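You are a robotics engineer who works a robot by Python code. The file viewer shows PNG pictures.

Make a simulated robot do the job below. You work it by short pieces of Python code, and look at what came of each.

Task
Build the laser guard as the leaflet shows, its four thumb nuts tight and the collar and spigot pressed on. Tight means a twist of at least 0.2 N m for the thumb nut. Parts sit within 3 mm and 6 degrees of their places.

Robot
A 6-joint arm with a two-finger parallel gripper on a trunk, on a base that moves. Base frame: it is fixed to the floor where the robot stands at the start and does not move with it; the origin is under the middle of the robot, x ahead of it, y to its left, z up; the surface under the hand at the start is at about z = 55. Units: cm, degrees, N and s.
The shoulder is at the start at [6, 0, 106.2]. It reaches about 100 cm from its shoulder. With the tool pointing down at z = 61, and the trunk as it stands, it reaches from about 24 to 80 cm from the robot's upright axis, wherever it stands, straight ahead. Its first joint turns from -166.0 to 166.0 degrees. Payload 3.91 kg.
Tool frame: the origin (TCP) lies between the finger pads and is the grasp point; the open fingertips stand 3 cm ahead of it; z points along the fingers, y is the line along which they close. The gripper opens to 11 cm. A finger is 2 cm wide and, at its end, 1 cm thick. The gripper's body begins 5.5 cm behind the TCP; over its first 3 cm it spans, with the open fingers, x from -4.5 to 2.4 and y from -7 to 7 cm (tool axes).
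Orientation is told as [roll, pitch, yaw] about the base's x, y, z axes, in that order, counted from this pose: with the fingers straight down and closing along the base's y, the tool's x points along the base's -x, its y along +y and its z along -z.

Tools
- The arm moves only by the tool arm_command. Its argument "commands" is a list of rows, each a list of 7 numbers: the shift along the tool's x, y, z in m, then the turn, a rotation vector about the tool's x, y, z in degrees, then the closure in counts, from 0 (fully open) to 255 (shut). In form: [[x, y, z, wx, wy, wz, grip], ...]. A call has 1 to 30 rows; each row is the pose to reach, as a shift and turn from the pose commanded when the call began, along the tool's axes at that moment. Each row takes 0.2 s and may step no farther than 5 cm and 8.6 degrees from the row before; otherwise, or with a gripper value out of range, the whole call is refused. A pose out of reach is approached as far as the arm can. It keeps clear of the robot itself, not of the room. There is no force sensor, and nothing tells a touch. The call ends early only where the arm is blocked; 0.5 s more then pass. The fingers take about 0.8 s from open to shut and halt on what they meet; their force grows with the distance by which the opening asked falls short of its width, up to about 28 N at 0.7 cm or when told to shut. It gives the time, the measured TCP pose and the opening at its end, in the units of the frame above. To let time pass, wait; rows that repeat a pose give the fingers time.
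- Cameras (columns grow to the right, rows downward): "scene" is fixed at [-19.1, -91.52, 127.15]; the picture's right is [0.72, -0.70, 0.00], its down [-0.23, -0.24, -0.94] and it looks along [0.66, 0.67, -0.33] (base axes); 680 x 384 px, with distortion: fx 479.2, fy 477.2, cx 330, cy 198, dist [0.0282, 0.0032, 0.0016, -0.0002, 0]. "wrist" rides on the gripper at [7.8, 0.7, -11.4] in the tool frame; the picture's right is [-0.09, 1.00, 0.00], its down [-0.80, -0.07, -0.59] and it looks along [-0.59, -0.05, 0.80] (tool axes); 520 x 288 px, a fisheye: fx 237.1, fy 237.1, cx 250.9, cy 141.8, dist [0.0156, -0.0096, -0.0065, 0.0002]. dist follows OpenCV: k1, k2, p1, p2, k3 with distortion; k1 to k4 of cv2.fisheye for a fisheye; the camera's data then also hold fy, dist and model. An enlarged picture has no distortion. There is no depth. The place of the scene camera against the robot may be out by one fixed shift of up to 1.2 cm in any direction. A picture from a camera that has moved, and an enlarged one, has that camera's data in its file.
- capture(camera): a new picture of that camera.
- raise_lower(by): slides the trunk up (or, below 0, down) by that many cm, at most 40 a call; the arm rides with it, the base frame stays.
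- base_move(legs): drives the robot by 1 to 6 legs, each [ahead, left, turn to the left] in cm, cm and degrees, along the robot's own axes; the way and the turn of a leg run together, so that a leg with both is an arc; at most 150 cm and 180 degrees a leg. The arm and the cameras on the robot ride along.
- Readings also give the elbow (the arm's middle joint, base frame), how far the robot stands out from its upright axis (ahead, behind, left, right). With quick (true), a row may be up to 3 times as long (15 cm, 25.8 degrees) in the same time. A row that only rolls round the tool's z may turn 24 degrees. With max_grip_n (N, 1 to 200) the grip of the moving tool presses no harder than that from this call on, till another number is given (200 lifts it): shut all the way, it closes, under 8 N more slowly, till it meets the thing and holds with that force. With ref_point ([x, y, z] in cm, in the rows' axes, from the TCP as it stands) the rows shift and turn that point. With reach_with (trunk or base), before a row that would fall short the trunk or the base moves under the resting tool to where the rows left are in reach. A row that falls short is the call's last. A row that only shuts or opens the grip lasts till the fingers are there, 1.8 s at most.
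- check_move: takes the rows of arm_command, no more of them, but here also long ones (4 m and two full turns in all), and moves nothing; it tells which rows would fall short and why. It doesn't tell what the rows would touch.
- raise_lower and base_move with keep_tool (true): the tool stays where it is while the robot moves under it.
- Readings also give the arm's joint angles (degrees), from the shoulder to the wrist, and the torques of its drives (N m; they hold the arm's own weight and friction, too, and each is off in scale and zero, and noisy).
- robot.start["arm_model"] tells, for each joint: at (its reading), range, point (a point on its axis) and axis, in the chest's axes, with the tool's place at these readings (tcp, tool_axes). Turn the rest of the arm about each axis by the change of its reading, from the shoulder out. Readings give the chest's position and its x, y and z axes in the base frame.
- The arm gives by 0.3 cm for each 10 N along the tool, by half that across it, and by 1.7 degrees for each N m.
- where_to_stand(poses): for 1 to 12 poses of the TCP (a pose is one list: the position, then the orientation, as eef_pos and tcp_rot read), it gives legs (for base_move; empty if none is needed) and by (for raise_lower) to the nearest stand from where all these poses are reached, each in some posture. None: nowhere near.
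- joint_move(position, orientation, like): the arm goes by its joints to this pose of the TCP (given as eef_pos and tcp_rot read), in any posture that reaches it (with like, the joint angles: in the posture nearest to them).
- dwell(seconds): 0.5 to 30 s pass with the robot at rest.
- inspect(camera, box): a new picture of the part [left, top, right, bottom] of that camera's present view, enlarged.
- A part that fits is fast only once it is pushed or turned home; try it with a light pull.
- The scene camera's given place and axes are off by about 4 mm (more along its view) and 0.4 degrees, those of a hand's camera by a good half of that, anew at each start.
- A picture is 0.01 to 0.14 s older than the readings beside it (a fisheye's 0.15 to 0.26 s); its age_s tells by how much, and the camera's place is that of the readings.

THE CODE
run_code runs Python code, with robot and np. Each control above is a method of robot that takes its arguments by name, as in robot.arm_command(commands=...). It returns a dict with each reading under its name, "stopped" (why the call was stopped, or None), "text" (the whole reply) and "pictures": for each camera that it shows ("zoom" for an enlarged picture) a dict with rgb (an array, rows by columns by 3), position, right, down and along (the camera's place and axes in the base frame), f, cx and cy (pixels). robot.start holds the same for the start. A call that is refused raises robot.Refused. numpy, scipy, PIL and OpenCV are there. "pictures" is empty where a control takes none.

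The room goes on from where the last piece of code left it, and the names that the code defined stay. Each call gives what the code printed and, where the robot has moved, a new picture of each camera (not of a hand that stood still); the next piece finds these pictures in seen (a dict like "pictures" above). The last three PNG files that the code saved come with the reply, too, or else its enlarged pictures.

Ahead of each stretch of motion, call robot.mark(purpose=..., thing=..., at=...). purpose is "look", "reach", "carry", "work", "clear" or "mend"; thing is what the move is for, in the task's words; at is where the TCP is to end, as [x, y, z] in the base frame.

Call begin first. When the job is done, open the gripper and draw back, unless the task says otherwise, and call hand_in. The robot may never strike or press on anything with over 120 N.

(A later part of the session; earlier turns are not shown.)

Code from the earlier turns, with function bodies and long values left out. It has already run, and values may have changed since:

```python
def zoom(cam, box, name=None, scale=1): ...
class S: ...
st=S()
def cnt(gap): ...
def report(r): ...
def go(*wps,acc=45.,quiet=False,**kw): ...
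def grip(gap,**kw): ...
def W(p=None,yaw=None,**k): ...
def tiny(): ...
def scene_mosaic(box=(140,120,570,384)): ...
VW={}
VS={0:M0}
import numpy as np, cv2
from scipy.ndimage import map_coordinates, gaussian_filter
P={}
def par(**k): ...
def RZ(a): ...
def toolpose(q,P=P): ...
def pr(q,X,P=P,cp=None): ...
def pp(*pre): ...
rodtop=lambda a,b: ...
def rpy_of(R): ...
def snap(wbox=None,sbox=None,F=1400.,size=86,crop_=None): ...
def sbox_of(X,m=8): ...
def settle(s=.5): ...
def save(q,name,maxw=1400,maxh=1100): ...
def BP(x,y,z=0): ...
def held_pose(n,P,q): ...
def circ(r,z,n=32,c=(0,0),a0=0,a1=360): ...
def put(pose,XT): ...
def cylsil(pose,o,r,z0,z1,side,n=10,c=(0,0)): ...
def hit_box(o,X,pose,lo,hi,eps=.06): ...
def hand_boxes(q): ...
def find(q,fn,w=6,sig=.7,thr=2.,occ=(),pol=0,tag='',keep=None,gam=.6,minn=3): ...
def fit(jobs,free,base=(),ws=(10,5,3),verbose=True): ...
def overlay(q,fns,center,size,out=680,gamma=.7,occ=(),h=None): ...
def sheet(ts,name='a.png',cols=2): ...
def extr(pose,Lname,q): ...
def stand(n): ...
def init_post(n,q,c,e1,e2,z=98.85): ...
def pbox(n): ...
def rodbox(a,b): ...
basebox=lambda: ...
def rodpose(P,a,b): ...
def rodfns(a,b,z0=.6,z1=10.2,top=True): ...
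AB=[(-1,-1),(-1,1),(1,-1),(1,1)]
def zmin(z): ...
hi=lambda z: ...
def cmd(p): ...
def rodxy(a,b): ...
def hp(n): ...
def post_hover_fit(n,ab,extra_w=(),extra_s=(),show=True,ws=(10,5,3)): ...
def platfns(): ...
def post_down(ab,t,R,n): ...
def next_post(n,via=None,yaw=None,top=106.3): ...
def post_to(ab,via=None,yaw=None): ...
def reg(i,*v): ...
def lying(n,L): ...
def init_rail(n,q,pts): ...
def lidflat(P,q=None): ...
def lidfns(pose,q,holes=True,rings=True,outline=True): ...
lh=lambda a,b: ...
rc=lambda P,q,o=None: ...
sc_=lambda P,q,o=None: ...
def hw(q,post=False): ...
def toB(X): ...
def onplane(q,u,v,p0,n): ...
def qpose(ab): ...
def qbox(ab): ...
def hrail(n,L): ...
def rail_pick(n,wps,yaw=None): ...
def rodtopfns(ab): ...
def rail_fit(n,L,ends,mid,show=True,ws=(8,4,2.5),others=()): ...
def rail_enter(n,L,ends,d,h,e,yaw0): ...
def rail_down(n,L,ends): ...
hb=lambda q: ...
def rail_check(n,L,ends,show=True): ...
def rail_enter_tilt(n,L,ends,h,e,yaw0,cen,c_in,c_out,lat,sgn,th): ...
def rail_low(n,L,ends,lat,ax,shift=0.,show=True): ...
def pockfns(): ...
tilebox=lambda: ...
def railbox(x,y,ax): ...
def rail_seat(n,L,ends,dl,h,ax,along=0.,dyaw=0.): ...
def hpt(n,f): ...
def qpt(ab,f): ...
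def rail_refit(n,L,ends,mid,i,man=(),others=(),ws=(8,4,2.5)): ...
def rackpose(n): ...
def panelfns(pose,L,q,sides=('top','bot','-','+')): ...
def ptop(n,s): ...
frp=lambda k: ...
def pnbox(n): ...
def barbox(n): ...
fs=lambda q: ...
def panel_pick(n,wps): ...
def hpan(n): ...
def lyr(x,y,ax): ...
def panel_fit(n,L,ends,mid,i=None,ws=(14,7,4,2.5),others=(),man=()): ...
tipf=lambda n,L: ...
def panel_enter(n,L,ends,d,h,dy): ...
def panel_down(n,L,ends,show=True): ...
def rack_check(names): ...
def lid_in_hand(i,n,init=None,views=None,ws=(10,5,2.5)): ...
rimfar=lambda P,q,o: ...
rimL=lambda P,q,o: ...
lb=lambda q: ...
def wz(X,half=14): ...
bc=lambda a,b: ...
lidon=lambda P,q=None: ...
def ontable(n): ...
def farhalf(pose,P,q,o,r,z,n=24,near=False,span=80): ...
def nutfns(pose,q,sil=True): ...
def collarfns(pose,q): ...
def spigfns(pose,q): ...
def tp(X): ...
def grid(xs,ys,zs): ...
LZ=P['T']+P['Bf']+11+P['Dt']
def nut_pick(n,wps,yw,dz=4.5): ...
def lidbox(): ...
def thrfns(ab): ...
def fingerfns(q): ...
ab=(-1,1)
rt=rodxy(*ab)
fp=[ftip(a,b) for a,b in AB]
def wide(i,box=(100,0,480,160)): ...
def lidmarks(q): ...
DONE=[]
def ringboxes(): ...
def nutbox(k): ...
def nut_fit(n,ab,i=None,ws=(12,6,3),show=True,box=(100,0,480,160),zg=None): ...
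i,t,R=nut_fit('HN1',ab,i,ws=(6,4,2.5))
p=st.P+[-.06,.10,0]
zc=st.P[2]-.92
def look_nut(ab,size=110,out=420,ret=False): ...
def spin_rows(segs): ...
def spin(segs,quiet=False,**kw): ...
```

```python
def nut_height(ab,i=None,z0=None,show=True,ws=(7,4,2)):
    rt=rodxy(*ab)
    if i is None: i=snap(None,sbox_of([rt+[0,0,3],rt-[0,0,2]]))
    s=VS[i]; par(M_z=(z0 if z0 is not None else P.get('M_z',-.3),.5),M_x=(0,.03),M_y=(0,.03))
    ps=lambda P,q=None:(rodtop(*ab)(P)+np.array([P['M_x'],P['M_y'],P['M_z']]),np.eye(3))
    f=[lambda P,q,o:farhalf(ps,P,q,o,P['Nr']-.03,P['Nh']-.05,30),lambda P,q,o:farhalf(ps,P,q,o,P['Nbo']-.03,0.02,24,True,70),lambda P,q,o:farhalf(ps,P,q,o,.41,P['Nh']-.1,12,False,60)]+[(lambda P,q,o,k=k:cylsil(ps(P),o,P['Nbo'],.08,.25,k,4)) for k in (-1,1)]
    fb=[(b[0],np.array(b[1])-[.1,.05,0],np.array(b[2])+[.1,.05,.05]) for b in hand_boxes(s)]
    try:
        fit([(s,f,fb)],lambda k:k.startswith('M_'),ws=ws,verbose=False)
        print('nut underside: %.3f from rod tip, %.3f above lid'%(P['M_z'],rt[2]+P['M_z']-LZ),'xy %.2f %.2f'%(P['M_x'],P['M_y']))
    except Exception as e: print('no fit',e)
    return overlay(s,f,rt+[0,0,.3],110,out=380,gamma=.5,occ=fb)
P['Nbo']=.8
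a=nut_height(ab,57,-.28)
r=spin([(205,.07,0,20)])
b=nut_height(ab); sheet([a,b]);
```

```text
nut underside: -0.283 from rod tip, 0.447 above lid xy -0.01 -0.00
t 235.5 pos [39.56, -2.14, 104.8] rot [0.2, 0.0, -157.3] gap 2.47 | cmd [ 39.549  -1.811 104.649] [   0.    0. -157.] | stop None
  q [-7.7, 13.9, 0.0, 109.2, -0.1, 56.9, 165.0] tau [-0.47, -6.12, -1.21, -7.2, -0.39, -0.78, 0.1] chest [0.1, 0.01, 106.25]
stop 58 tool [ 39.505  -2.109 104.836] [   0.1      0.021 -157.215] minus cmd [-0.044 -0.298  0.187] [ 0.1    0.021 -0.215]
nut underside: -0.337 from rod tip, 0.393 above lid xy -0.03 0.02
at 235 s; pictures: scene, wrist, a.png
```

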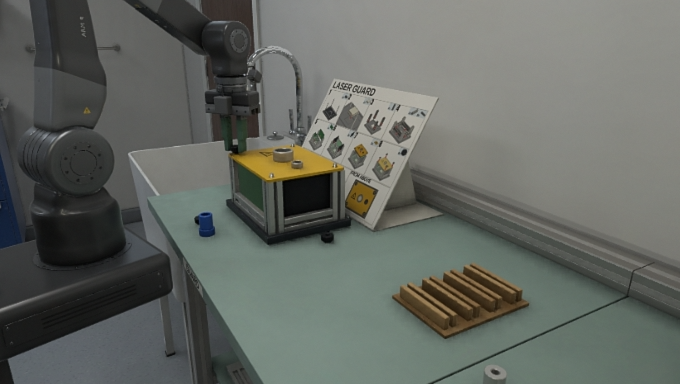

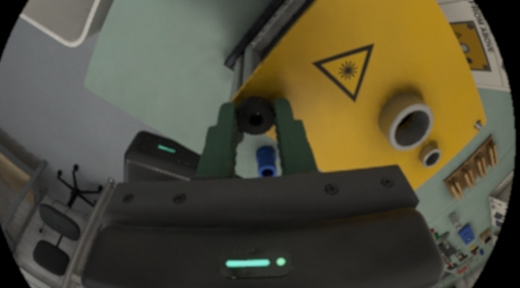

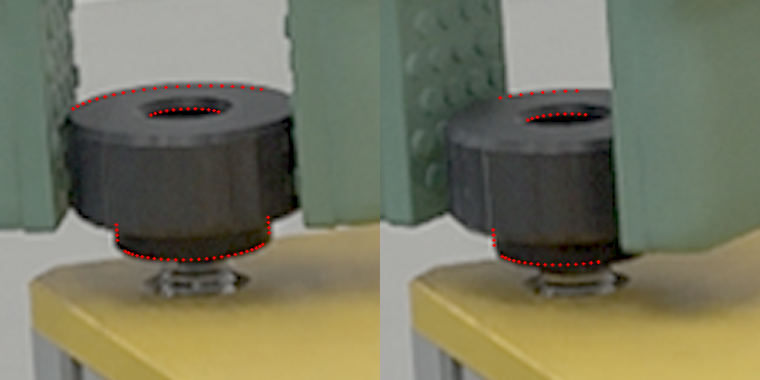

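```python
PITCH=.125
def q7(): return st.r['joint angles'][6]
def rewind(total=None,dz=0.,**kw):
    t_=(q7()+167) if total is None else total
    return spin([(0,0,3.7,0),(-t_,dz,3.7,23.5),(0,0,0,0)],quiet=True,**kw)
def turn(a,step=22,quiet=False): return spin([(a,PITCH*a/360,0,step)],quiet=quiet)
r=rewind(dz=-.05); report(r)
a=nut_height(ab)
r=turn(167-q7()); b=nut_height(ab,z0=P['M_z']-.11); sheet([a,b]);
```

```text
t 240.4 pos [39.59, -2.11, 104.76] rot [0.0, 0.1, 175.2] gap 2.43 | cmd [ 39.549  -1.811 104.699] [  0.   0. 175.] | stop None
  q [-7.7, 13.9, 0.0, 109.3, 0.0, 56.8, -167.5] tau [-0.26, -6.97, -1.7, -7.23, -0.55, -0.26, 0.0] chest [0.04, 0.03, 106.19]
stop 59 tool [ 39.4    -2.054 104.683] [ -0.104   0.132 175.22 ] minus cmd [-0.149 -0.243 -0.016] [-0.104  0.132  0.22 ]
nut underside: -0.248 from rod tip, 0.482 above lid xy -0.02 0.01
t 244.4 pos [39.44, -2.0, 104.64] rot [0.3, 0.0, -159.8] gap 2.43 | cmd [ 39.549  -1.811 104.583] [   0.     0.  -159.5] | stop None
  q [-7.9, 14.0, 0.0, 109.5, -0.2, 56.5, 167.8] tau [-1.19, -6.53, -1.36, -6.73, -0.31, 0.18, 0.1] chest [0.05, -0.0, 106.19]
stop 60 tool [ 39.45   -2.065 104.634] [   0.267   -0.052 -159.818] minus cmd [-0.099 -0.254  0.051] [ 0.267 -0.052 -0.318]
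nut underside: -0.469 from rod tip, 0.261 above lid xy -0.03 0.02
at 244 s; pictures: scene, wrist, a.png
```

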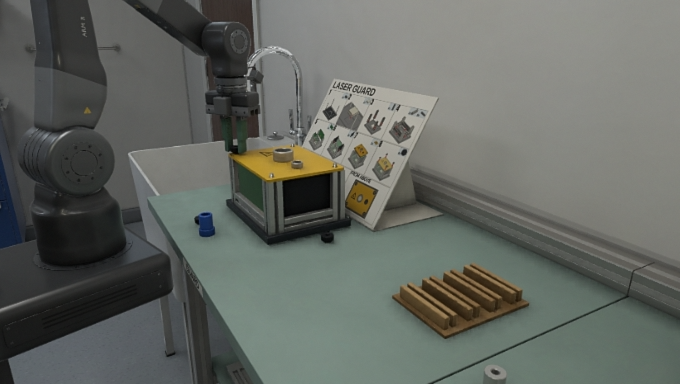

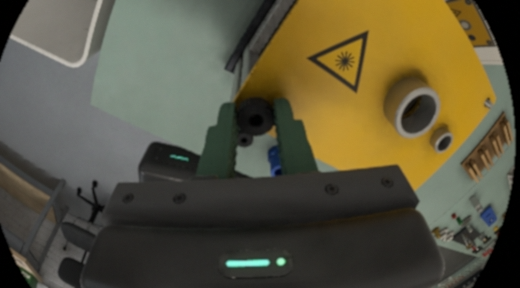

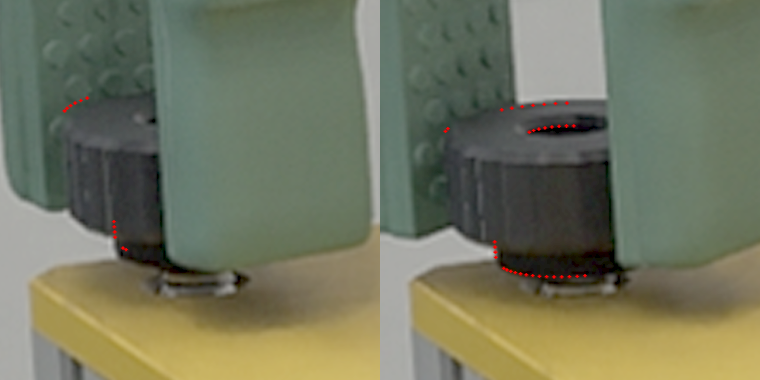

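```python
r=rewind(); r=turn(167-q7()); b=nut_height(ab,z0=P['M_z']-.12); sheet([b]);
```

```text
t 253.1 pos [39.47, -1.97, 104.54] rot [-0.2, -0.1, -160.0] gap 2.43 | cmd [ 39.549  -1.811 104.467] [   0.     0.  -159.7] | stop None
  q [-7.7, 14.2, 0.0, 109.3, 0.1, 56.6, 167.6] tau [-1.04, -6.61, -1.53, -6.27, -0.37, 0.0, 0.01] chest [0.06, 0.01, 106.19]
stop 61 tool [ 39.491  -2.116 104.475] [  -0.181   -0.17  -159.991] minus cmd [-0.058 -0.305  0.008] [-0.181 -0.17  -0.291]
nut underside: -0.585 from rod tip, 0.145 above lid xy -0.02 0.01
at 253 s; pictures: scene, wrist, a.png
```

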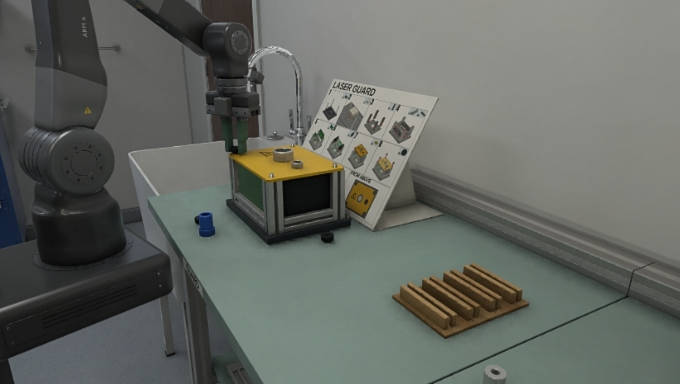

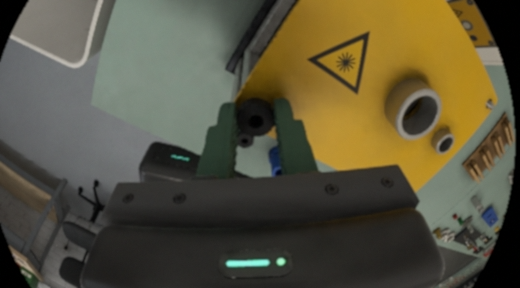

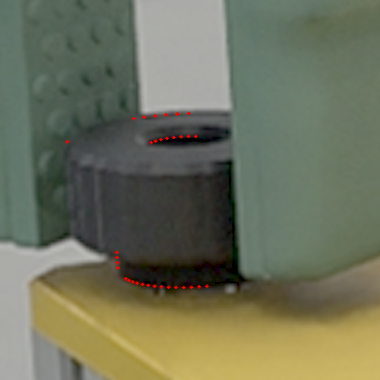

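```python
r=rewind(); hist=[]
def tq(): return st.r['joint torques'][6]
def lag(): return (st.r['tcp_rot'][2]-st.rpy[2]+180)%360-180
r=turn(230,quiet=True); hist.append((230,tq(),lag()))
while q7()<160 and abs(tq()-.07)<.2:
    a_=min(52,167-q7()); r=turn(a_,quiet=True); hist.append((a_,tq(),lag()))
print(np.round(hist,2)); report(r)
b=nut_height(ab,z0=P['M_z']-.1); sheet([b]);
```

```text
[[230.    -0.05  -0.1 ]
 [ 52.    -0.03  -0.3 ]
 [ 51.8   -0.05  -0.  ]]
t 262.8 pos [39.51, -2.14, 104.45] rot [-0.3, 0.0, -158.9] gap 2.44 | cmd [ 39.549  -1.811 104.351] [   0.     0.  -158.9] | stop None
  q [-7.5, 14.3, 0.0, 109.4, 0.2, 56.4, 166.3] tau [-1.22, -6.43, -1.89, -7.64, -0.64, -0.36, -0.05] chest [0.03, 0.03, 106.19]
stop 62 tool [ 39.52   -2.06  104.419] [  -0.201   -0.047 -158.96 ] minus cmd [-0.029 -0.249  0.068] [-0.201 -0.047 -0.06 ]
nut underside: -0.695 from rod tip, 0.036 above lid xy -0.04 0.02
at 263 s; pictures: scene, wrist, a.png
```

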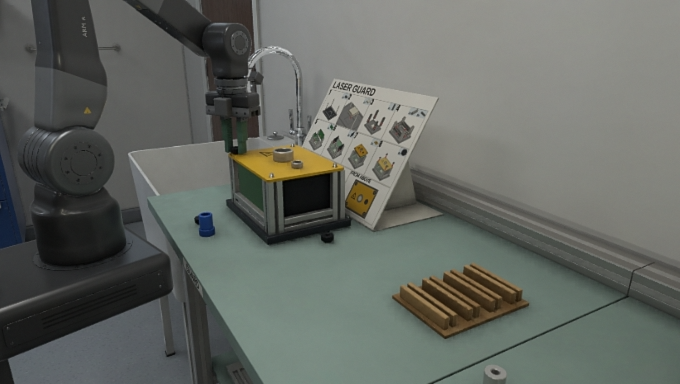

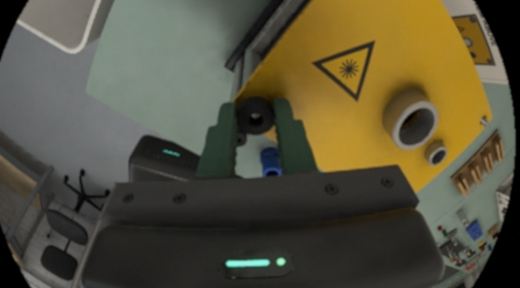

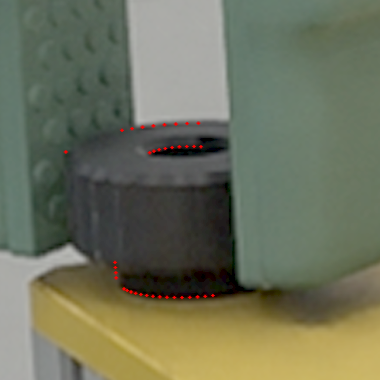

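```python
def knurl(ab,ret=False):
    """phase (deg, mod 15) of the ridges against the fingers, from the wrist picture"""
    q=zoom('wrist',[228,88,284,144]); i=snap_quiet(); q.update({k:VW[i][k] for k in('cam','id','gap','tcp','rot')})
    par(U_x=(0,.2),U_y=(0,.05),U_z=(P.get('U_z',-3.4),.02),U_a=(0,.01),U_b=(0,.01),U_c=(0,.01)); hn=hpan('U')
    fit([(q,[lambda P,q,o:put(hn(P,q),circ(P['Nb'],P['Nh'],24)),lambda P,q,o:farhalf(hn,P,q,o,P['Nr']-.03,P['Nh']-.05,span=55)],[])],('U_x','U_y'),ws=(30,14,6),verbose=False)
    t,R=hn(P,q); a=np.radians(np.arange(135,225,.5)); zs=np.linspace(.65,1.25,7)
    X=np.array([[t+R@np.array([1.27*np.cos(k),1.27*np.sin(k),z]) for k in a] for z in zs]); uv=pr(q,X.reshape(-1,3)).reshape(len(zs),-1,2).astype(np.float32)
    I=cv2.remap(q['rgb'],uv[...,0],uv[...,1],cv2.INTER_LINEAR).astype(float).mean((0,2)); I-=gaussian_filter(I,15)
    z=(I*np.hanning(len(a))*np.exp(-1j*24*a)).sum()
    if ret: return q
    return -np.degrees(np.angle(z))/24%15
import io,contextlib
def snap_quiet():
    with contextlib.redirect_stdout(io.StringIO()): return snap()
r=rewind(200); hist=[(0,tq(),lag(),knurl(ab))]
while q7()<140 and tq()>-.24 and len(hist)<7:
    r=turn(20,step=12,quiet=True); hist.append((20,tq(),lag(),knurl(ab)))
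print(np.round(hist,2)); report(r)
b=nut_height(ab); q=knurl(ab,True); sheet([b,q]);
```

```text
[[ 0.    0.12 -0.   11.94]
 [20.    0.11  0.3  12.41]
 [20.    0.09 -0.   11.09]
 [20.    0.13 -0.   11.9 ]
 [20.    0.18  0.1  11.91]
 [20.    0.17  0.1  10.37]
 [20.    0.25  0.4   9.66]]
t 271.9 pos [39.61, -2.03, 104.31] rot [-0.1, -0.2, -78.5] gap 2.48 | cmd [ 39.549  -1.811 104.309] [  0.    0.  -78.9] | stop None
  q [-7.9, 14.4, 0.0, 109.6, -0.3, 56.1, 86.6] tau [-0.26, -6.66, -1.33, -6.13, -0.14, 0.17, 0.25] chest [0.05, -0.0, 106.19]
stop 70 tool [ 39.672  -2.176 104.323] [ -0.152  -0.226 -78.541] minus cmd [ 0.123 -0.365  0.013] [-0.152 -0.226  0.359]
nut underside: -0.693 from rod tip, 0.037 above lid xy 0.00 -0.00
at 272 s; pictures: scene, wrist, a.png
```

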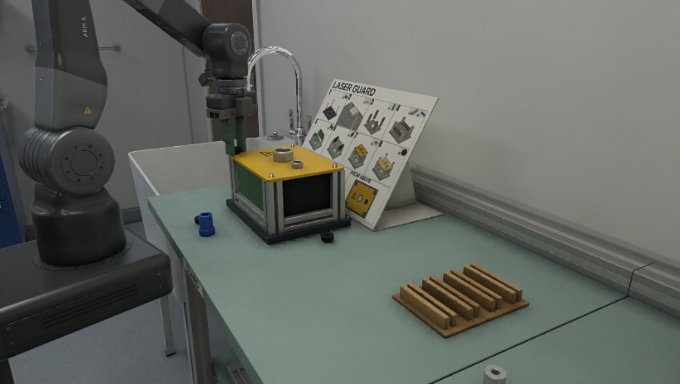

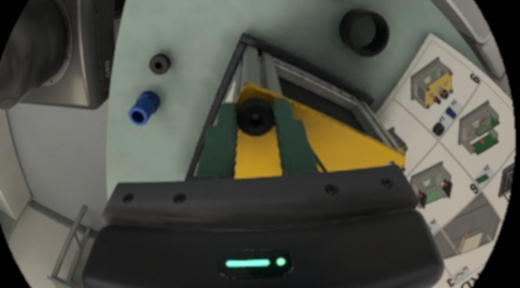

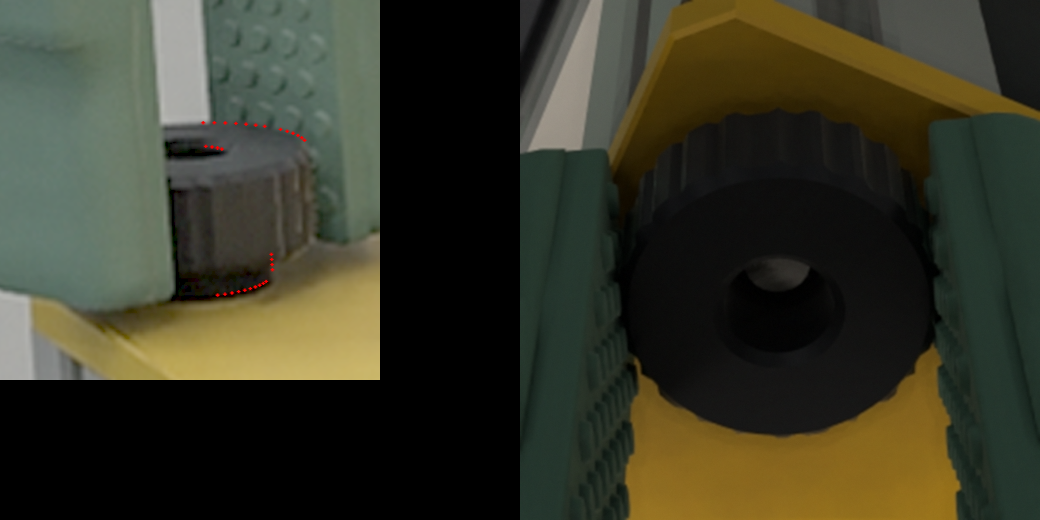

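```python
print([l[5][6] for l in st.log][-40:], 'baseline mean %.3f sd %.3f'%(np.mean([l[5][6] for l in st.log]),np.std([l[5][6] for l in st.log])))
hist=[]
while q7()<150 and tq()<.43:
    r=turn(20,step=12,quiet=True); hist.append((20,tq(),lag(),knurl(ab),r['finger_gap']))
print(np.round(hist,2)); report(r)
b=nut_height(ab); q=knurl(ab,True); sheet([b,q]);
```

```text
[0.11, 0.14, 0.08, 0.08, 0.06, 0.01, 0.15, 0.09, 0.03, 0.03, 0.1, -0.01, -0.08, 0.11, 0.15, 0.1, 0.13, 0.03, 0.1, 0.13, 0.15, 0.09, 0.06, 0.12, 0.15, 0.09, 0.09, 0.05, 0.05, 0.02, 0.04, 0.16, 0.19, 0.15, 0.2, 0.07, 0.05, 0.02, 0.12, 0.14] baseline mean 0.084 sd 0.060
[[20.    0.22 -0.    2.07  2.49]
 [20.    0.46  0.5   4.45  2.43]]
t 273.8 pos [39.6, -1.95, 104.31] rot [0.1, 0.0, -118.4] gap 2.43 | cmd [ 39.549  -1.811 104.296] [   0.     0.  -118.9] | stop None
  q [-7.9, 14.3, 0.0, 109.6, -0.1, 55.9, 126.5] tau [-0.12, -7.14, -0.99, -4.87, -0.37, 0.91, 0.46] chest [0.07, 0.02, 106.19]
stop 74 tool [ 39.475  -2.06  104.274] [   0.129    0.034 -118.581] minus cmd [-0.074 -0.249 -0.022] [0.129 0.034 0.319]
nut underside: -0.708 from rod tip, 0.022 above lid xy 0.02 -0.02
at 274 s; pictures: scene, wrist, a.png
```

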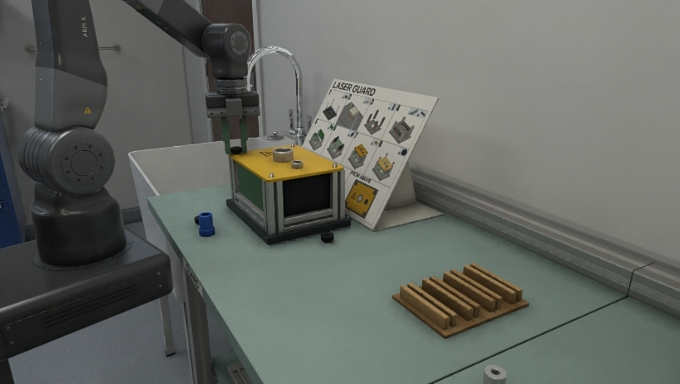

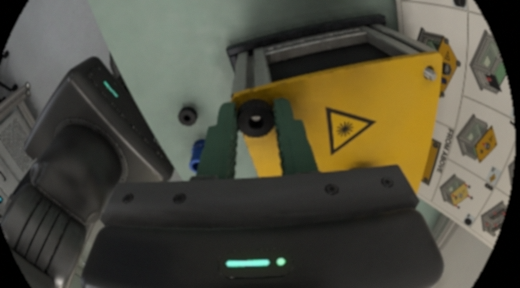

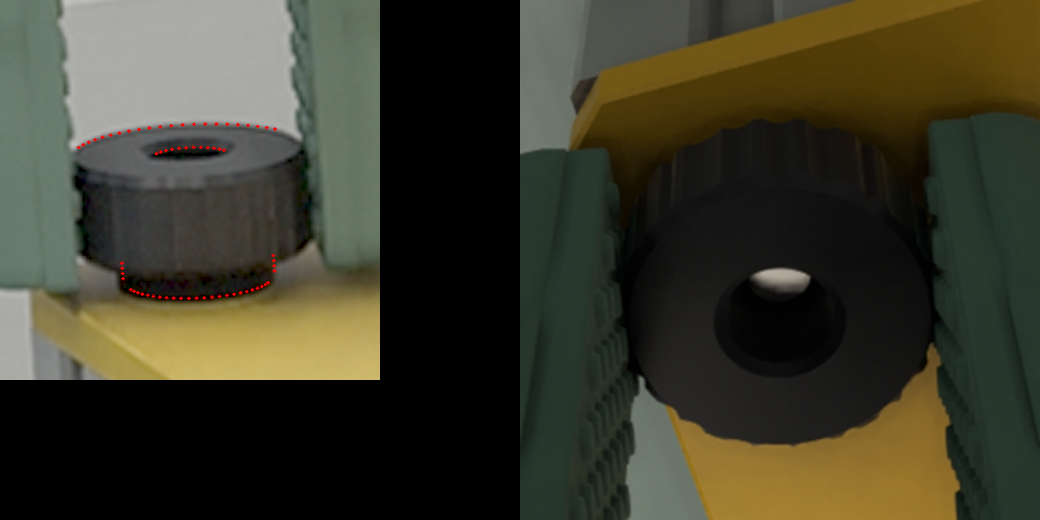

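```python
hist=[]
for k in range(2):
    r=turn(9,step=12,quiet=True); hist.append((9,tq(),lag(),knurl(ab),r['finger_gap']))
print(np.round(hist,2)); report(r)
s=scene_mosaic(sbox_of([BP(a*9.5,b*12.5,z) for a,b in AB for z in (88,103)],4)); s['id']=st.n
print('rods',[np.round(np.mean(x.res(P)*x.sig),2) for x in [find(s,f,4) for k in AB if k!=ab for f in thrfns(k)] if x])
a=overlay(s,[bc(*k) for k in AB]+[rodtop(*k) for k in AB],BP(0,0,95),860,out=800,h=700); sheet([a]);
```

```text
[[9.   0.37 0.6  4.37 2.46]
 [9.   0.33 0.1  1.92 2.43]]
t 275.4 pos [39.52, -2.02, 104.34] rot [0.0, 0.1, -136.8] gap 2.43 | cmd [ 39.549  -1.811 104.289] [   0.     0.  -136.9] | stop None
  q [-7.7, 14.3, 0.0, 109.6, 0.0, 55.9, 144.5] tau [-0.26, -5.81, -1.1, -6.67, -0.13, 0.48, 0.33] chest [0.06, -0.0, 106.19]
rods [np.float64(0.1), np.float64(0.33), np.float64(-0.21), np.float64(0.39), np.float64(-0.51), np.float64(0.54)]
at 275 s; pictures: scene, wrist, a.png
```

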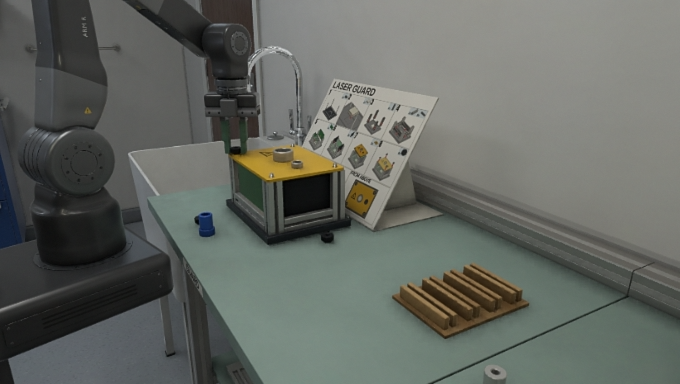

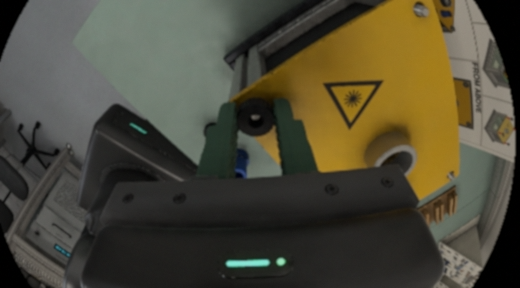

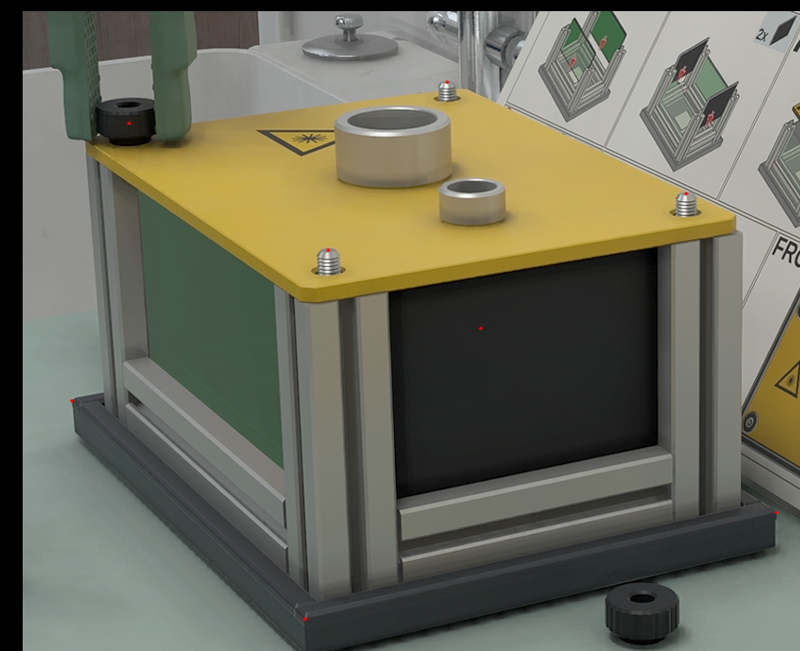

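```python
r=turn(23,step=10,quiet=True); print(tq(),lag(),knurl(ab),r['finger_gap']); report(r); tiny()
```

```text
0.38 0.799999999999983 14.165854749731952 2.5
t 276.4 pos [39.51, -2.13, 104.33] rot [0.2, 0.0, -159.1] gap 2.5 | cmd [ 39.549  -1.811 104.281] [   0.     0.  -159.9] | stop None
  q [-7.8, 14.2, 0.0, 109.8, -0.2, 55.7, 167.1] tau [-1.11, -6.34, -1.47, -6.13, -0.31, 0.35, 0.38] chest [0.05, 0.02, 106.19]
at 276 s; pictures: scene, wrist
```

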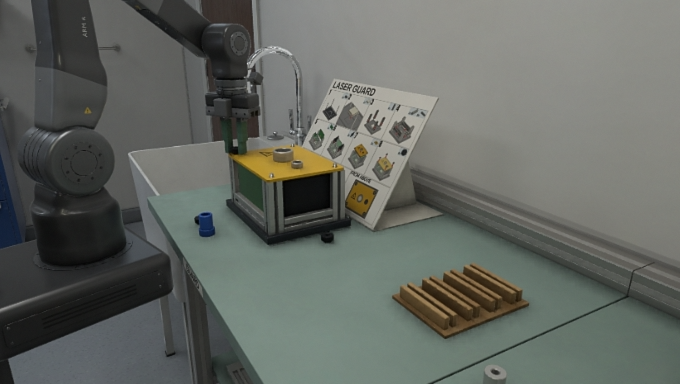

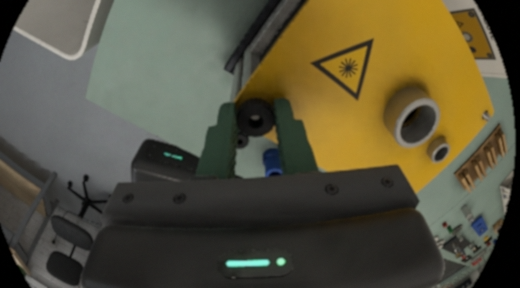

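```python
DONE=[(-1,1)]
def nut_hover(n,ab,wps,q1):
    rt=rodxy(*ab); yN=166-q1
    robot.mark(purpose='carry',thing='thumb nut',at=[round(rt[0],1),round(rt[1],1),104.9])
    r=go(*wps,W(cmd(rt+[0,0,5.6]),yN,r=1),W(cmd(rt+[0,0,4.2]),v=4)); settle()
    assert 2.35<st.r['finger_gap']<2.7
    par(**{n+'_x':(0,.2),n+'_y':(0,.02),n+'_z':(-3.40,.04),n+'_a':(0,.1),n+'_b':(0,.1),n+'_c':(0,.01)})
    return nut_fit(n,ab,ws=(10,5,2.5),box=(40,0,470,160))
robot.mark(purpose='clear',thing='thumb nut',at=(st.P+[0,0,4]).round(1).tolist())
grip(4.2,quiet=True)
st.off=np.array([-.06,-.14,.05])
nut_pick('N2',[W([st.P[0],st.P[1],108.5],-130,r=2),W(cmd(BP(-17.4,5.4,105.5)),-25,r=4)],30)
st.off=np.array([-.0,-.17,.05]); ab=(-1,-1); rt=rodxy(*ab)
i,t,R=nut_hover('HN2',ab,[W([st.P[0],st.P[1],104.5],75,r=4),W(cmd(BP(-11,-4,108)),118,r=3)],26.3)
```

```text
t 285.0 pos [28.45, -4.02, 91.36] rot [-0.1, 0.2, 29.9] gap 2.45 | cmd [28.386 -3.731 91.347] [ 0.  0. 30.] | stop None
  q [-6.7, 24.9, 0.0, 134.1, -0.2, 21.2, -23.0] tau [-0.89, -6.3, -0.97, -1.07, -0.38, 0.02, 0.13] chest [0.03, 0.03, 106.19]
t 290.1 pos [34.53, -21.29, 105.98] rot [0.3, 0.2, 139.6] gap 2.45 | cmd [ 34.491 -21.206 105.929] [  0.    0.  139.7] | stop None
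  q [26.0, 15.2, 0.0, 105.4, -0.3, 59.4, -165.4] tau [-0.3, -7.06, -1.0, -7.81, -0.69, -0.01, 0.05] chest [0.04, -0.02, 106.19]
stop 79 tool [ 34.483 -21.301 105.903] [  0.339   0.094 139.444] minus cmd [-0.008 -0.095 -0.026] [ 0.339  0.094 -0.256]
edges 14 pts 142 median |r| 0.69 px within 1px 0.68
HN2_x=-0.062(0.009)  HN2_y=-0.004(0.005)  HN2_z=-3.387(0.017)  HN2_a=0.005(0.099)  HN2_b=0.005(0.099)  HN2_c=-0.000(0.010)
v79_x=0.028(0.003)  v79_y=0.016(0.004)  v79_z=0.148(0.009)  v79_a=-0.012(0.024)  v79_b=0.088(0.025)  v79_c=0.116(0.013)
nut bottom - rod top [0.056 0.034 0.884] tool axis - rod [0.012 0.079 2.272] tilt [  0.406   0.035 139.561]
at 291 s; pictures: scene, wrist, a.png
```

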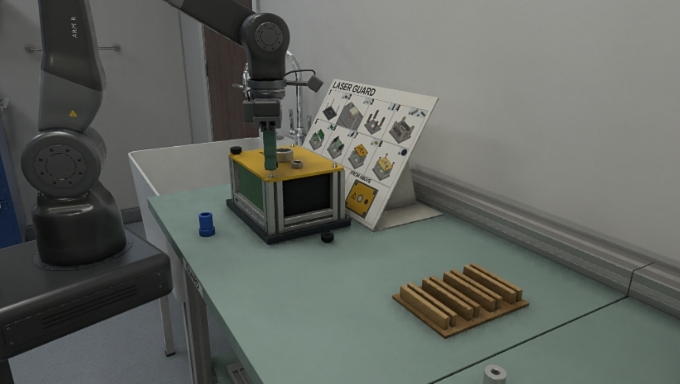

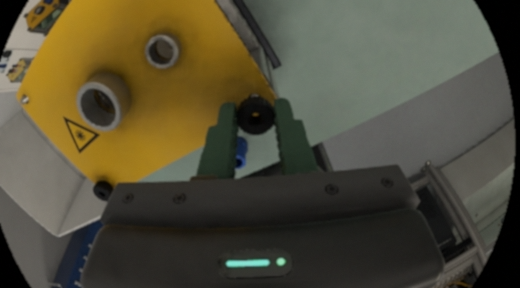

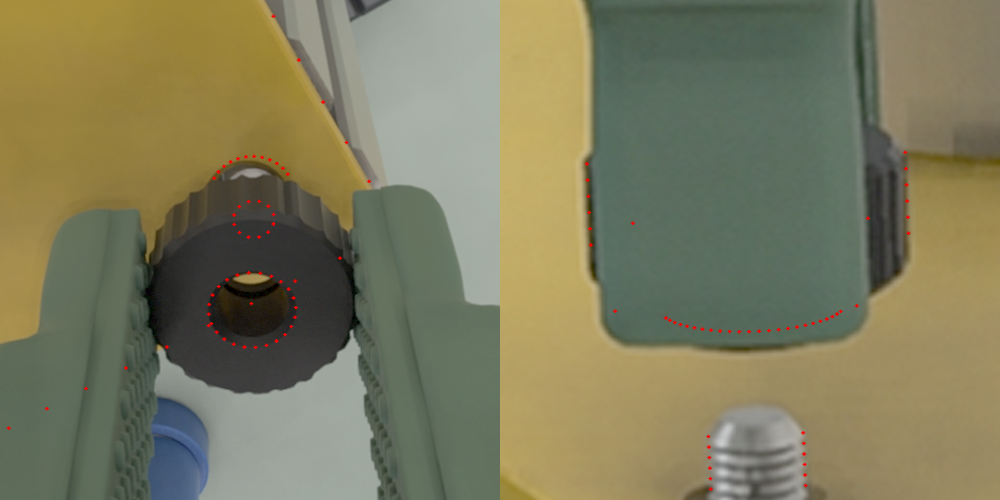

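```python
def nut_start(ab,dxy,h):
    rt=rodxy(*ab); p=st.P+[dxy[0],dxy[1],0]; zc=st.P[2]-h
    r=go(W([p[0],p[1],zc+.3],v=2,r=.1),W([p[0],p[1],zc-.34],v=1.2),acc=10)
    robot.mark(purpose='work',thing='thumb nut',at=[round(rt[0],1),round(rt[1],1),104.4])
    a=turn(100,20); A_=nut_height(ab,z0=-.3)
    r=turn(167-q7()); B_=nut_height(ab,z0=P['M_z']-.07); sheet([A_,B_])
nut_start(ab,(-.035,-.05),.77)
```

```text
t 291.8 pos [34.43, -21.33, 105.11] rot [0.1, 0.0, 139.8] gap 2.45 | cmd [ 34.456 -21.256 104.819] [  0.    0.  139.7] | stop None
  q [26.3, 16.1, 0.0, 106.1, -0.1, 57.8, -165.9] tau [0.47, -6.11, -1.19, -6.87, -0.67, -0.37, 0.04] chest [-0.03, -0.04, 106.21]
t 293.4 pos [34.47, -21.34, 105.07] rot [-0.1, -0.2, 40.0] gap 2.45 | cmd [ 34.456 -21.256 104.785] [ 0.   0.  39.7] | stop None
  q [26.5, 16.0, 0.0, 106.1, 0.2, 57.6, -66.6] tau [1.32, -6.39, -1.02, -6.17, -0.83, 0.25, 0.07] chest [0.02, -0.04, 106.2]
stop 80 tool [ 34.564 -21.204 104.91 ] [-0.167 -0.205 39.973] minus cmd [0.108 0.051 0.125] [-0.167 -0.205  0.273]
nut underside: -0.289 from rod tip, 0.441 above lid xy 0.01 -0.01
t 296.1 pos [34.41, -21.35, 104.91] rot [0.0, -0.2, 166.2] gap 2.45 | cmd [ 34.456 -21.256 104.704] [   0.     0.  -193.9] | stop None
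  q [26.4, 16.3, 0.0, 106.0, 0.1, 57.9, 167.2] tau [0.01, -6.32, -1.21, -6.28, -0.73, -0.45, -0.01] chest [-0.02, -0.04, 106.2]
stop 81 tool [ 34.346 -21.362 104.848] [  0.006  -0.136 166.195] minus cmd [-0.11  -0.107  0.145] [ 0.006 -0.136  0.095]
nut underside: -0.292 from rod tip, 0.438 above lid xy -0.02 0.02
at 296 s; pictures: scene, wrist, a.png
```

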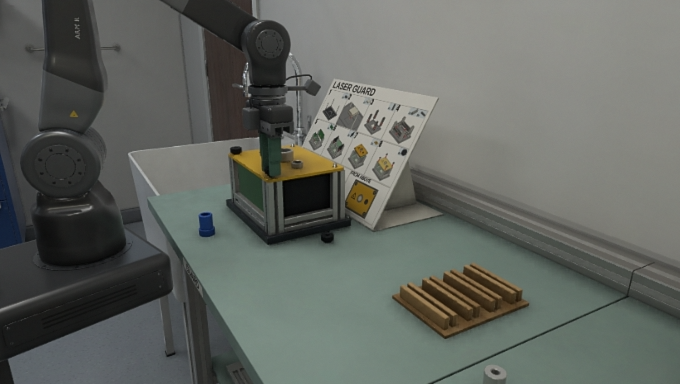

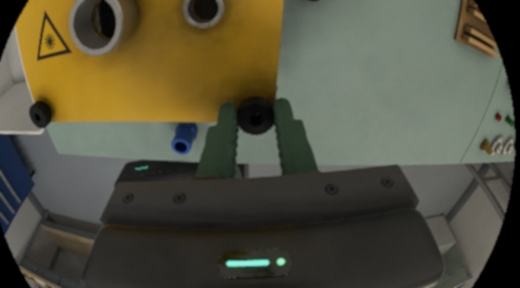

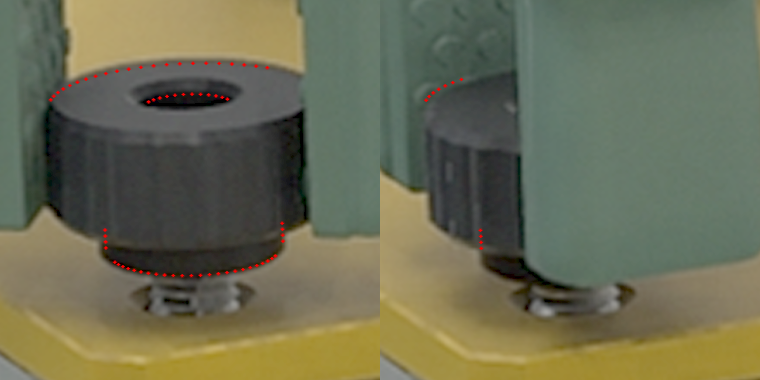

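```python
def turn_look(ab,zguess,yaw_at):
    a1=st.rpy[2]-yaw_at; turn(a1,quiet=True); A_=nut_height(ab,z0=zguess); r=turn(167-q7(),quiet=True); print('torque',tq()); return A_
r=rewind(dz=-.08); A_=turn_look(ab,-.46,-132); report(st.r); sheet([A_]);
```

```text
stop 82 tool [ 34.484 -21.467 104.674] [   0.101   -0.112 -132.282] minus cmd [ 0.027 -0.211 -0.015] [ 0.101 -0.112 -0.282]
nut underside: -0.446 from rod tip, 0.285 above lid xy 0.01 -0.02
torque 0.15
t 305.4 pos [34.4, -21.25, 104.66] rot [0.1, -0.1, 166.9] gap 2.47 | cmd [ 34.456 -21.256 104.668] [   0.     0.  -193.1] | stop None
  q [26.3, 16.4, 0.0, 106.3, -0.1, 57.4, 166.9] tau [-0.49, -7.19, -1.41, -7.71, -0.81, -0.45, 0.15] chest [-0.01, -0.05, 106.2]
at 305 s; pictures: scene, wrist, a.png
```

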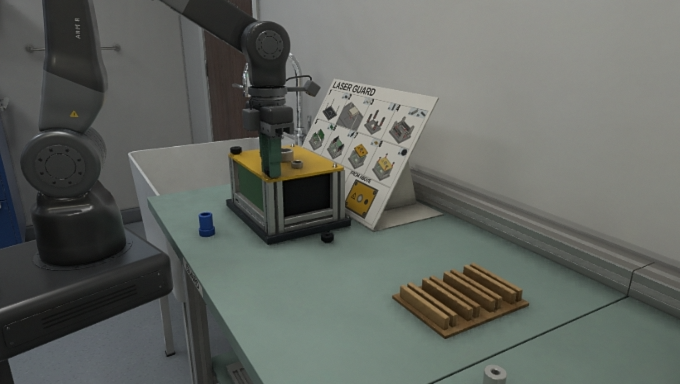

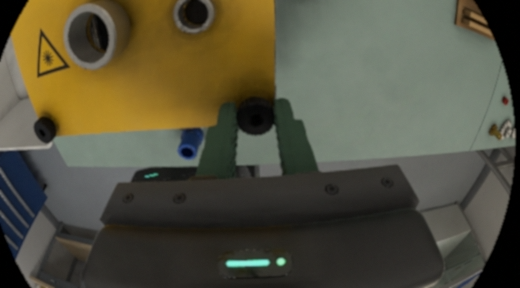

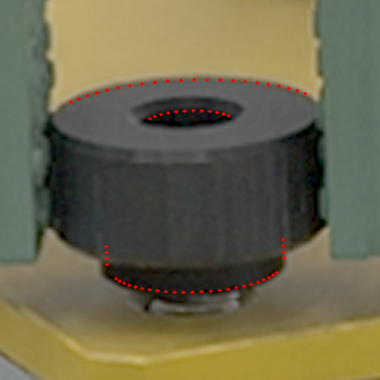

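```python
def finish_nut(ab,full=2,back=290,first=150):
    for k in range(full):
        rewind(); turn(167-q7(),quiet=True); print('stroke torque %.2f'%tq(),'lag %.1f'%lag())
    rewind(back); hist=[(0,tq(),lag(),knurl(ab),st.r['finger_gap'])]; tot=first
    turn(first,step=18,quiet=True); hist.append((tot,tq(),lag(),knurl(ab),st.r['finger_gap']))
    while q7()<160 and not (len(hist)>3 and np.mean([h[1] for h in hist[-3:]])>.36):
        a_=min(28,167-q7()); turn(a_,step=14,quiet=True); tot+=a_; hist.append((tot,tq(),lag(),knurl(ab),st.r['finger_gap']))
    print(np.round(hist,2)); report(st.r)
    sheet([nut_height(ab,z0=-.7)])
finish_nut(ab)
```

```text
stroke torque 0.14 lag -0.1
stroke torque 0.09 lag 0.0
[[  0.     0.11   0.2   12.91   2.44]
 [150.     0.38   0.4    7.     2.47]
 [178.     0.39   0.    10.23   2.47]
 [206.     0.33   0.4    7.09   2.47]]
t 331.1 pos [34.32, -21.46, 104.39] rot [-0.1, 0.0, -109.2] gap 2.47 | cmd [ 34.456 -21.256 104.364] [   0.     0.  -109.6] | stop None
  q [26.3, 16.7, 0.0, 106.5, -0.1, 57.0, 82.9] tau [0.17, -7.72, -1.12, -6.45, -0.51, 0.35, 0.33] chest [0.01, -0.08, 106.2]
stop 87 tool [ 34.484 -21.464 104.519] [  -0.053    0.014 -109.186] minus cmd [ 0.028 -0.208  0.154] [-0.053  0.014  0.414]
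nut underside: -0.733 from rod tip, -0.003 above lid xy 0.02 -0.02
at 331 s; pictures: scene, wrist, a.png
```

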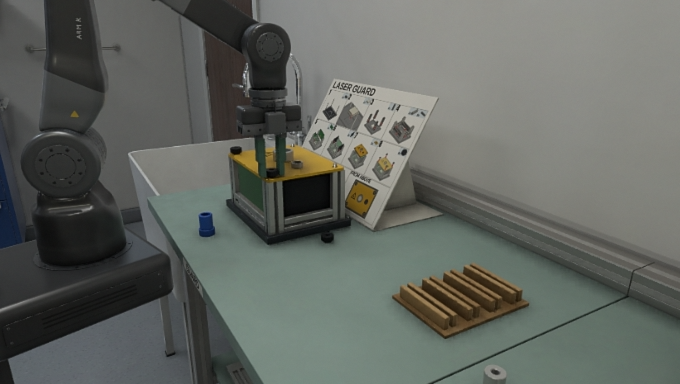

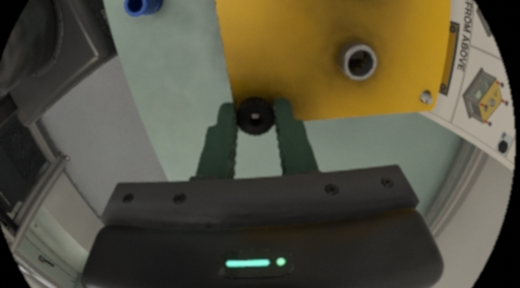

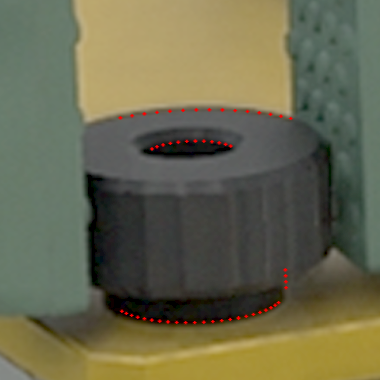

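```python
DONE.append((-1,-1))
s=scene_mosaic(sbox_of([BP(1.6,-16,88),BP(1.6,-16,90)])); s['id']=st.n
print('N4 unmoved?',[round(float(np.median(e.res(P)*e.sig)),1) for e in [find(s,f,5) for f in nutfns(ontable('N4'),s)] if e])
robot.mark(purpose='clear',thing='thumb nut',at=(st.P+[0,0,3]).round(1).tolist())
grip(4.2,quiet=True)
st.off=np.array([-.02,-.14,.05])
nut_pick('N4',[W([st.P[0],st.P[1],107.8],r=1.5),W(cmd(BP(1.64,-16.15,107.3)),P['Byaw']-100,r=2.5)],P['Byaw']-100)
s=scene_mosaic(sbox_of([BP(1.6,-16,88),BP(1.6,-7,106)])); s['id']=st.n; save(s,'b.png',700)
st.off=np.array([.03,-.12,.1]); ab=(1,-1); rt=rodxy(*ab)
i,t,R=nut_hover('HN4',ab,[W([st.P[0],st.P[1],100],r=1.5),W([st.P[0],st.P[1],107.6],0,r=4)],23.0)
```

```text
N4 unmoved? [3.1, -0.8, -0.0, -0.2]
t 335.8 pos [41.37, -29.75, 91.39] rot [0.0, 0.2, -114.8] gap 2.47 | cmd [ 41.297 -29.391  91.347] [   0.       0.    -114.778] | stop None
  q [32.0, 41.4, 0.0, 95.6, 0.3, 42.9, 82.6] tau [-0.83, -13.0, -0.6, -4.93, -0.57, 0.0, 0.12] chest [0.11, -0.2, 106.23]
t 345.2 pos [47.93, -24.88, 105.91] rot [-0.3, -0.3, 142.9] gap 2.47 | cmd [ 47.994 -24.826 105.879] [  0.   0. 143.] | stop None
  q [23.2, 30.6, 0.0, 83.6, 0.4, 65.9, -166.2] tau [-0.4, -12.66, -1.41, -8.74, -0.71, 0.0, 0.0] chest [0.11, -0.17, 106.23]
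stop 88 tool [ 48.019 -25.052 105.875] [ -0.233  -0.234 142.888] minus cmd [ 0.025 -0.227 -0.005] [-0.233 -0.234 -0.112]
edges 4 pts 64 median |r| 0.30 px within 1px 0.89
HN4_x=-0.018(0.021)  HN4_y=-0.005(0.006)  HN4_z=-3.428(0.033)  HN4_a=0.006(0.099)  HN4_b=0.006(0.100)  HN4_c=-0.000(0.010)
v88_x=0.064(0.011)  v88_y=0.108(0.034)  v88_z=-0.031(0.027)  v88_a=0.027(0.056)  v88_b=-0.014(0.060)  v88_c=0.042(0.033)
nut bottom - rod top [0.075 0.016 0.636] tool axis - rod [0.058 0.014 2.064] tilt [ -0.263  -0.239 142.931]
at 346 s; pictures: scene, wrist, b.png, a.png
```

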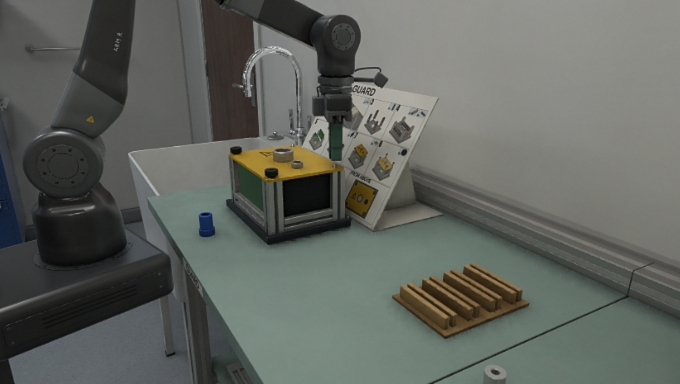

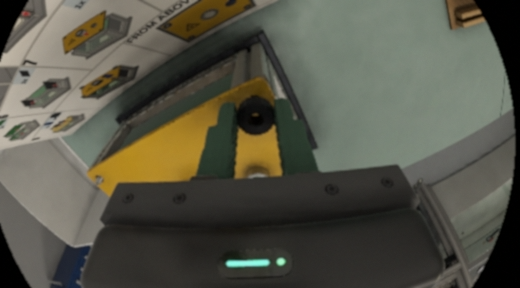

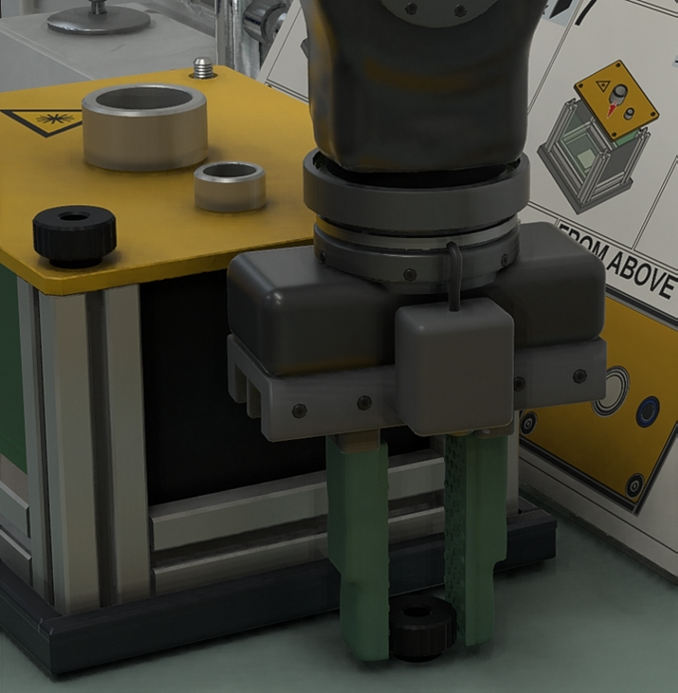

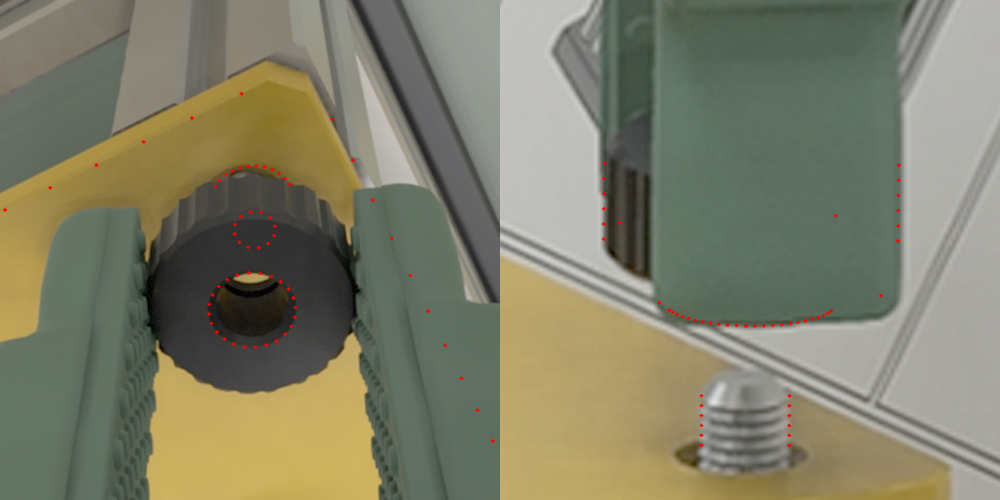

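```python
def nut_start(ab,dxy,h,look):
    rt=rodxy(*ab); p=st.P+[dxy[0],dxy[1],0]; zc=st.P[2]-h
    r=go(W([p[0],p[1],zc+.3],v=2,r=.1),W([p[0],p[1],zc-.34],v=1.2),acc=10)
    robot.mark(purpose='work',thing='thumb nut',at=[round(rt[0],1),round(rt[1],1),104.4])
    A_=turn_look(ab,-.33,look); report(st.r); sheet([A_])
nut_start(ab,(-.01,.035),.65,-135)
```

```text
t 347.0 pos [48.06, -25.02, 105.09] rot [-0.3, -0.2, 142.9] gap 2.47 | cmd [ 47.984 -24.791 104.889] [  0.   0. 143.] | stop None
  q [23.2, 31.2, 0.0, 84.3, 0.4, 64.6, -166.2] tau [-0.84, -11.82, -1.34, -7.86, -0.67, -0.48, 0.08] chest [0.09, -0.16, 106.23]
stop 89 tool [ 47.91  -24.934 104.94 ] [  -0.155   -0.13  -135.198] minus cmd [-0.074 -0.144  0.147] [-0.155 -0.13  -0.198]
nut underside: -0.327 from rod tip, 0.403 above lid xy 0.01 -0.02
torque 0.13
t 351.5 pos [47.96, -24.93, 104.8] rot [-0.2, 0.0, 170.0] gap 2.47 | cmd [ 47.984 -24.791 104.774] [   0.     0.  -189.9] | stop None
  q [23.1, 31.2, 0.0, 84.5, 0.2, 64.3, 166.7] tau [-0.86, -13.14, -1.75, -8.87, -0.93, -0.57, 0.13] chest [0.1, -0.17, 106.23]
at 351 s; pictures: scene, wrist, a.png
```

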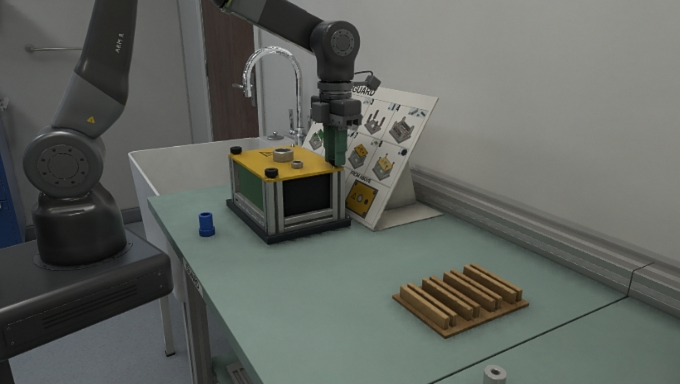

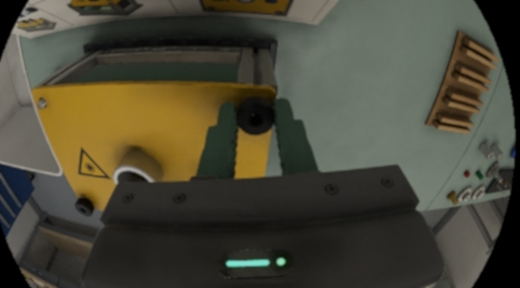

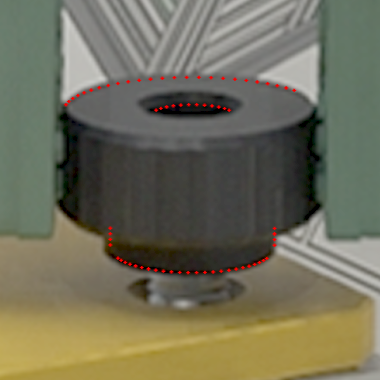

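```python
rewind(dz=-.04); turn(167-q7(),quiet=True); print(tq())
finish_nut(ab,full=2,back=290,first=150)
```

```text
0.19
stroke torque 0.04 lag 0.2
stroke torque 0.13 lag -0.1
[[  0.    -0.03   0.2    6.03   2.47]
 [150.     0.31   0.3    3.     2.48]
 [178.     0.52   0.6    6.64   2.47]
 [206.     0.31   0.3    2.75   2.43]]
t 385.8 pos [48.05, -24.95, 104.44] rot [-0.3, 0.1, -105.4] gap 2.43 | cmd [ 47.984 -24.791 104.395] [   0.     0.  -105.7] | stop None
  q [23.1, 31.6, 0.0, 84.6, 0.1, 64.0, 82.3] tau [0.76, -12.15, -1.46, -7.85, -0.73, 0.06, 0.31] chest [0.12, -0.17, 106.23]
stop 94 tool [ 48.045 -25.173 104.462] [  -0.118    0.141 -105.575] minus cmd [ 0.061 -0.382  0.068] [-0.118  0.141  0.125]
nut underside: -0.727 from rod tip, 0.003 above lid xy 0.00 -0.01
at 386 s; pictures: scene, wrist, a.png
```

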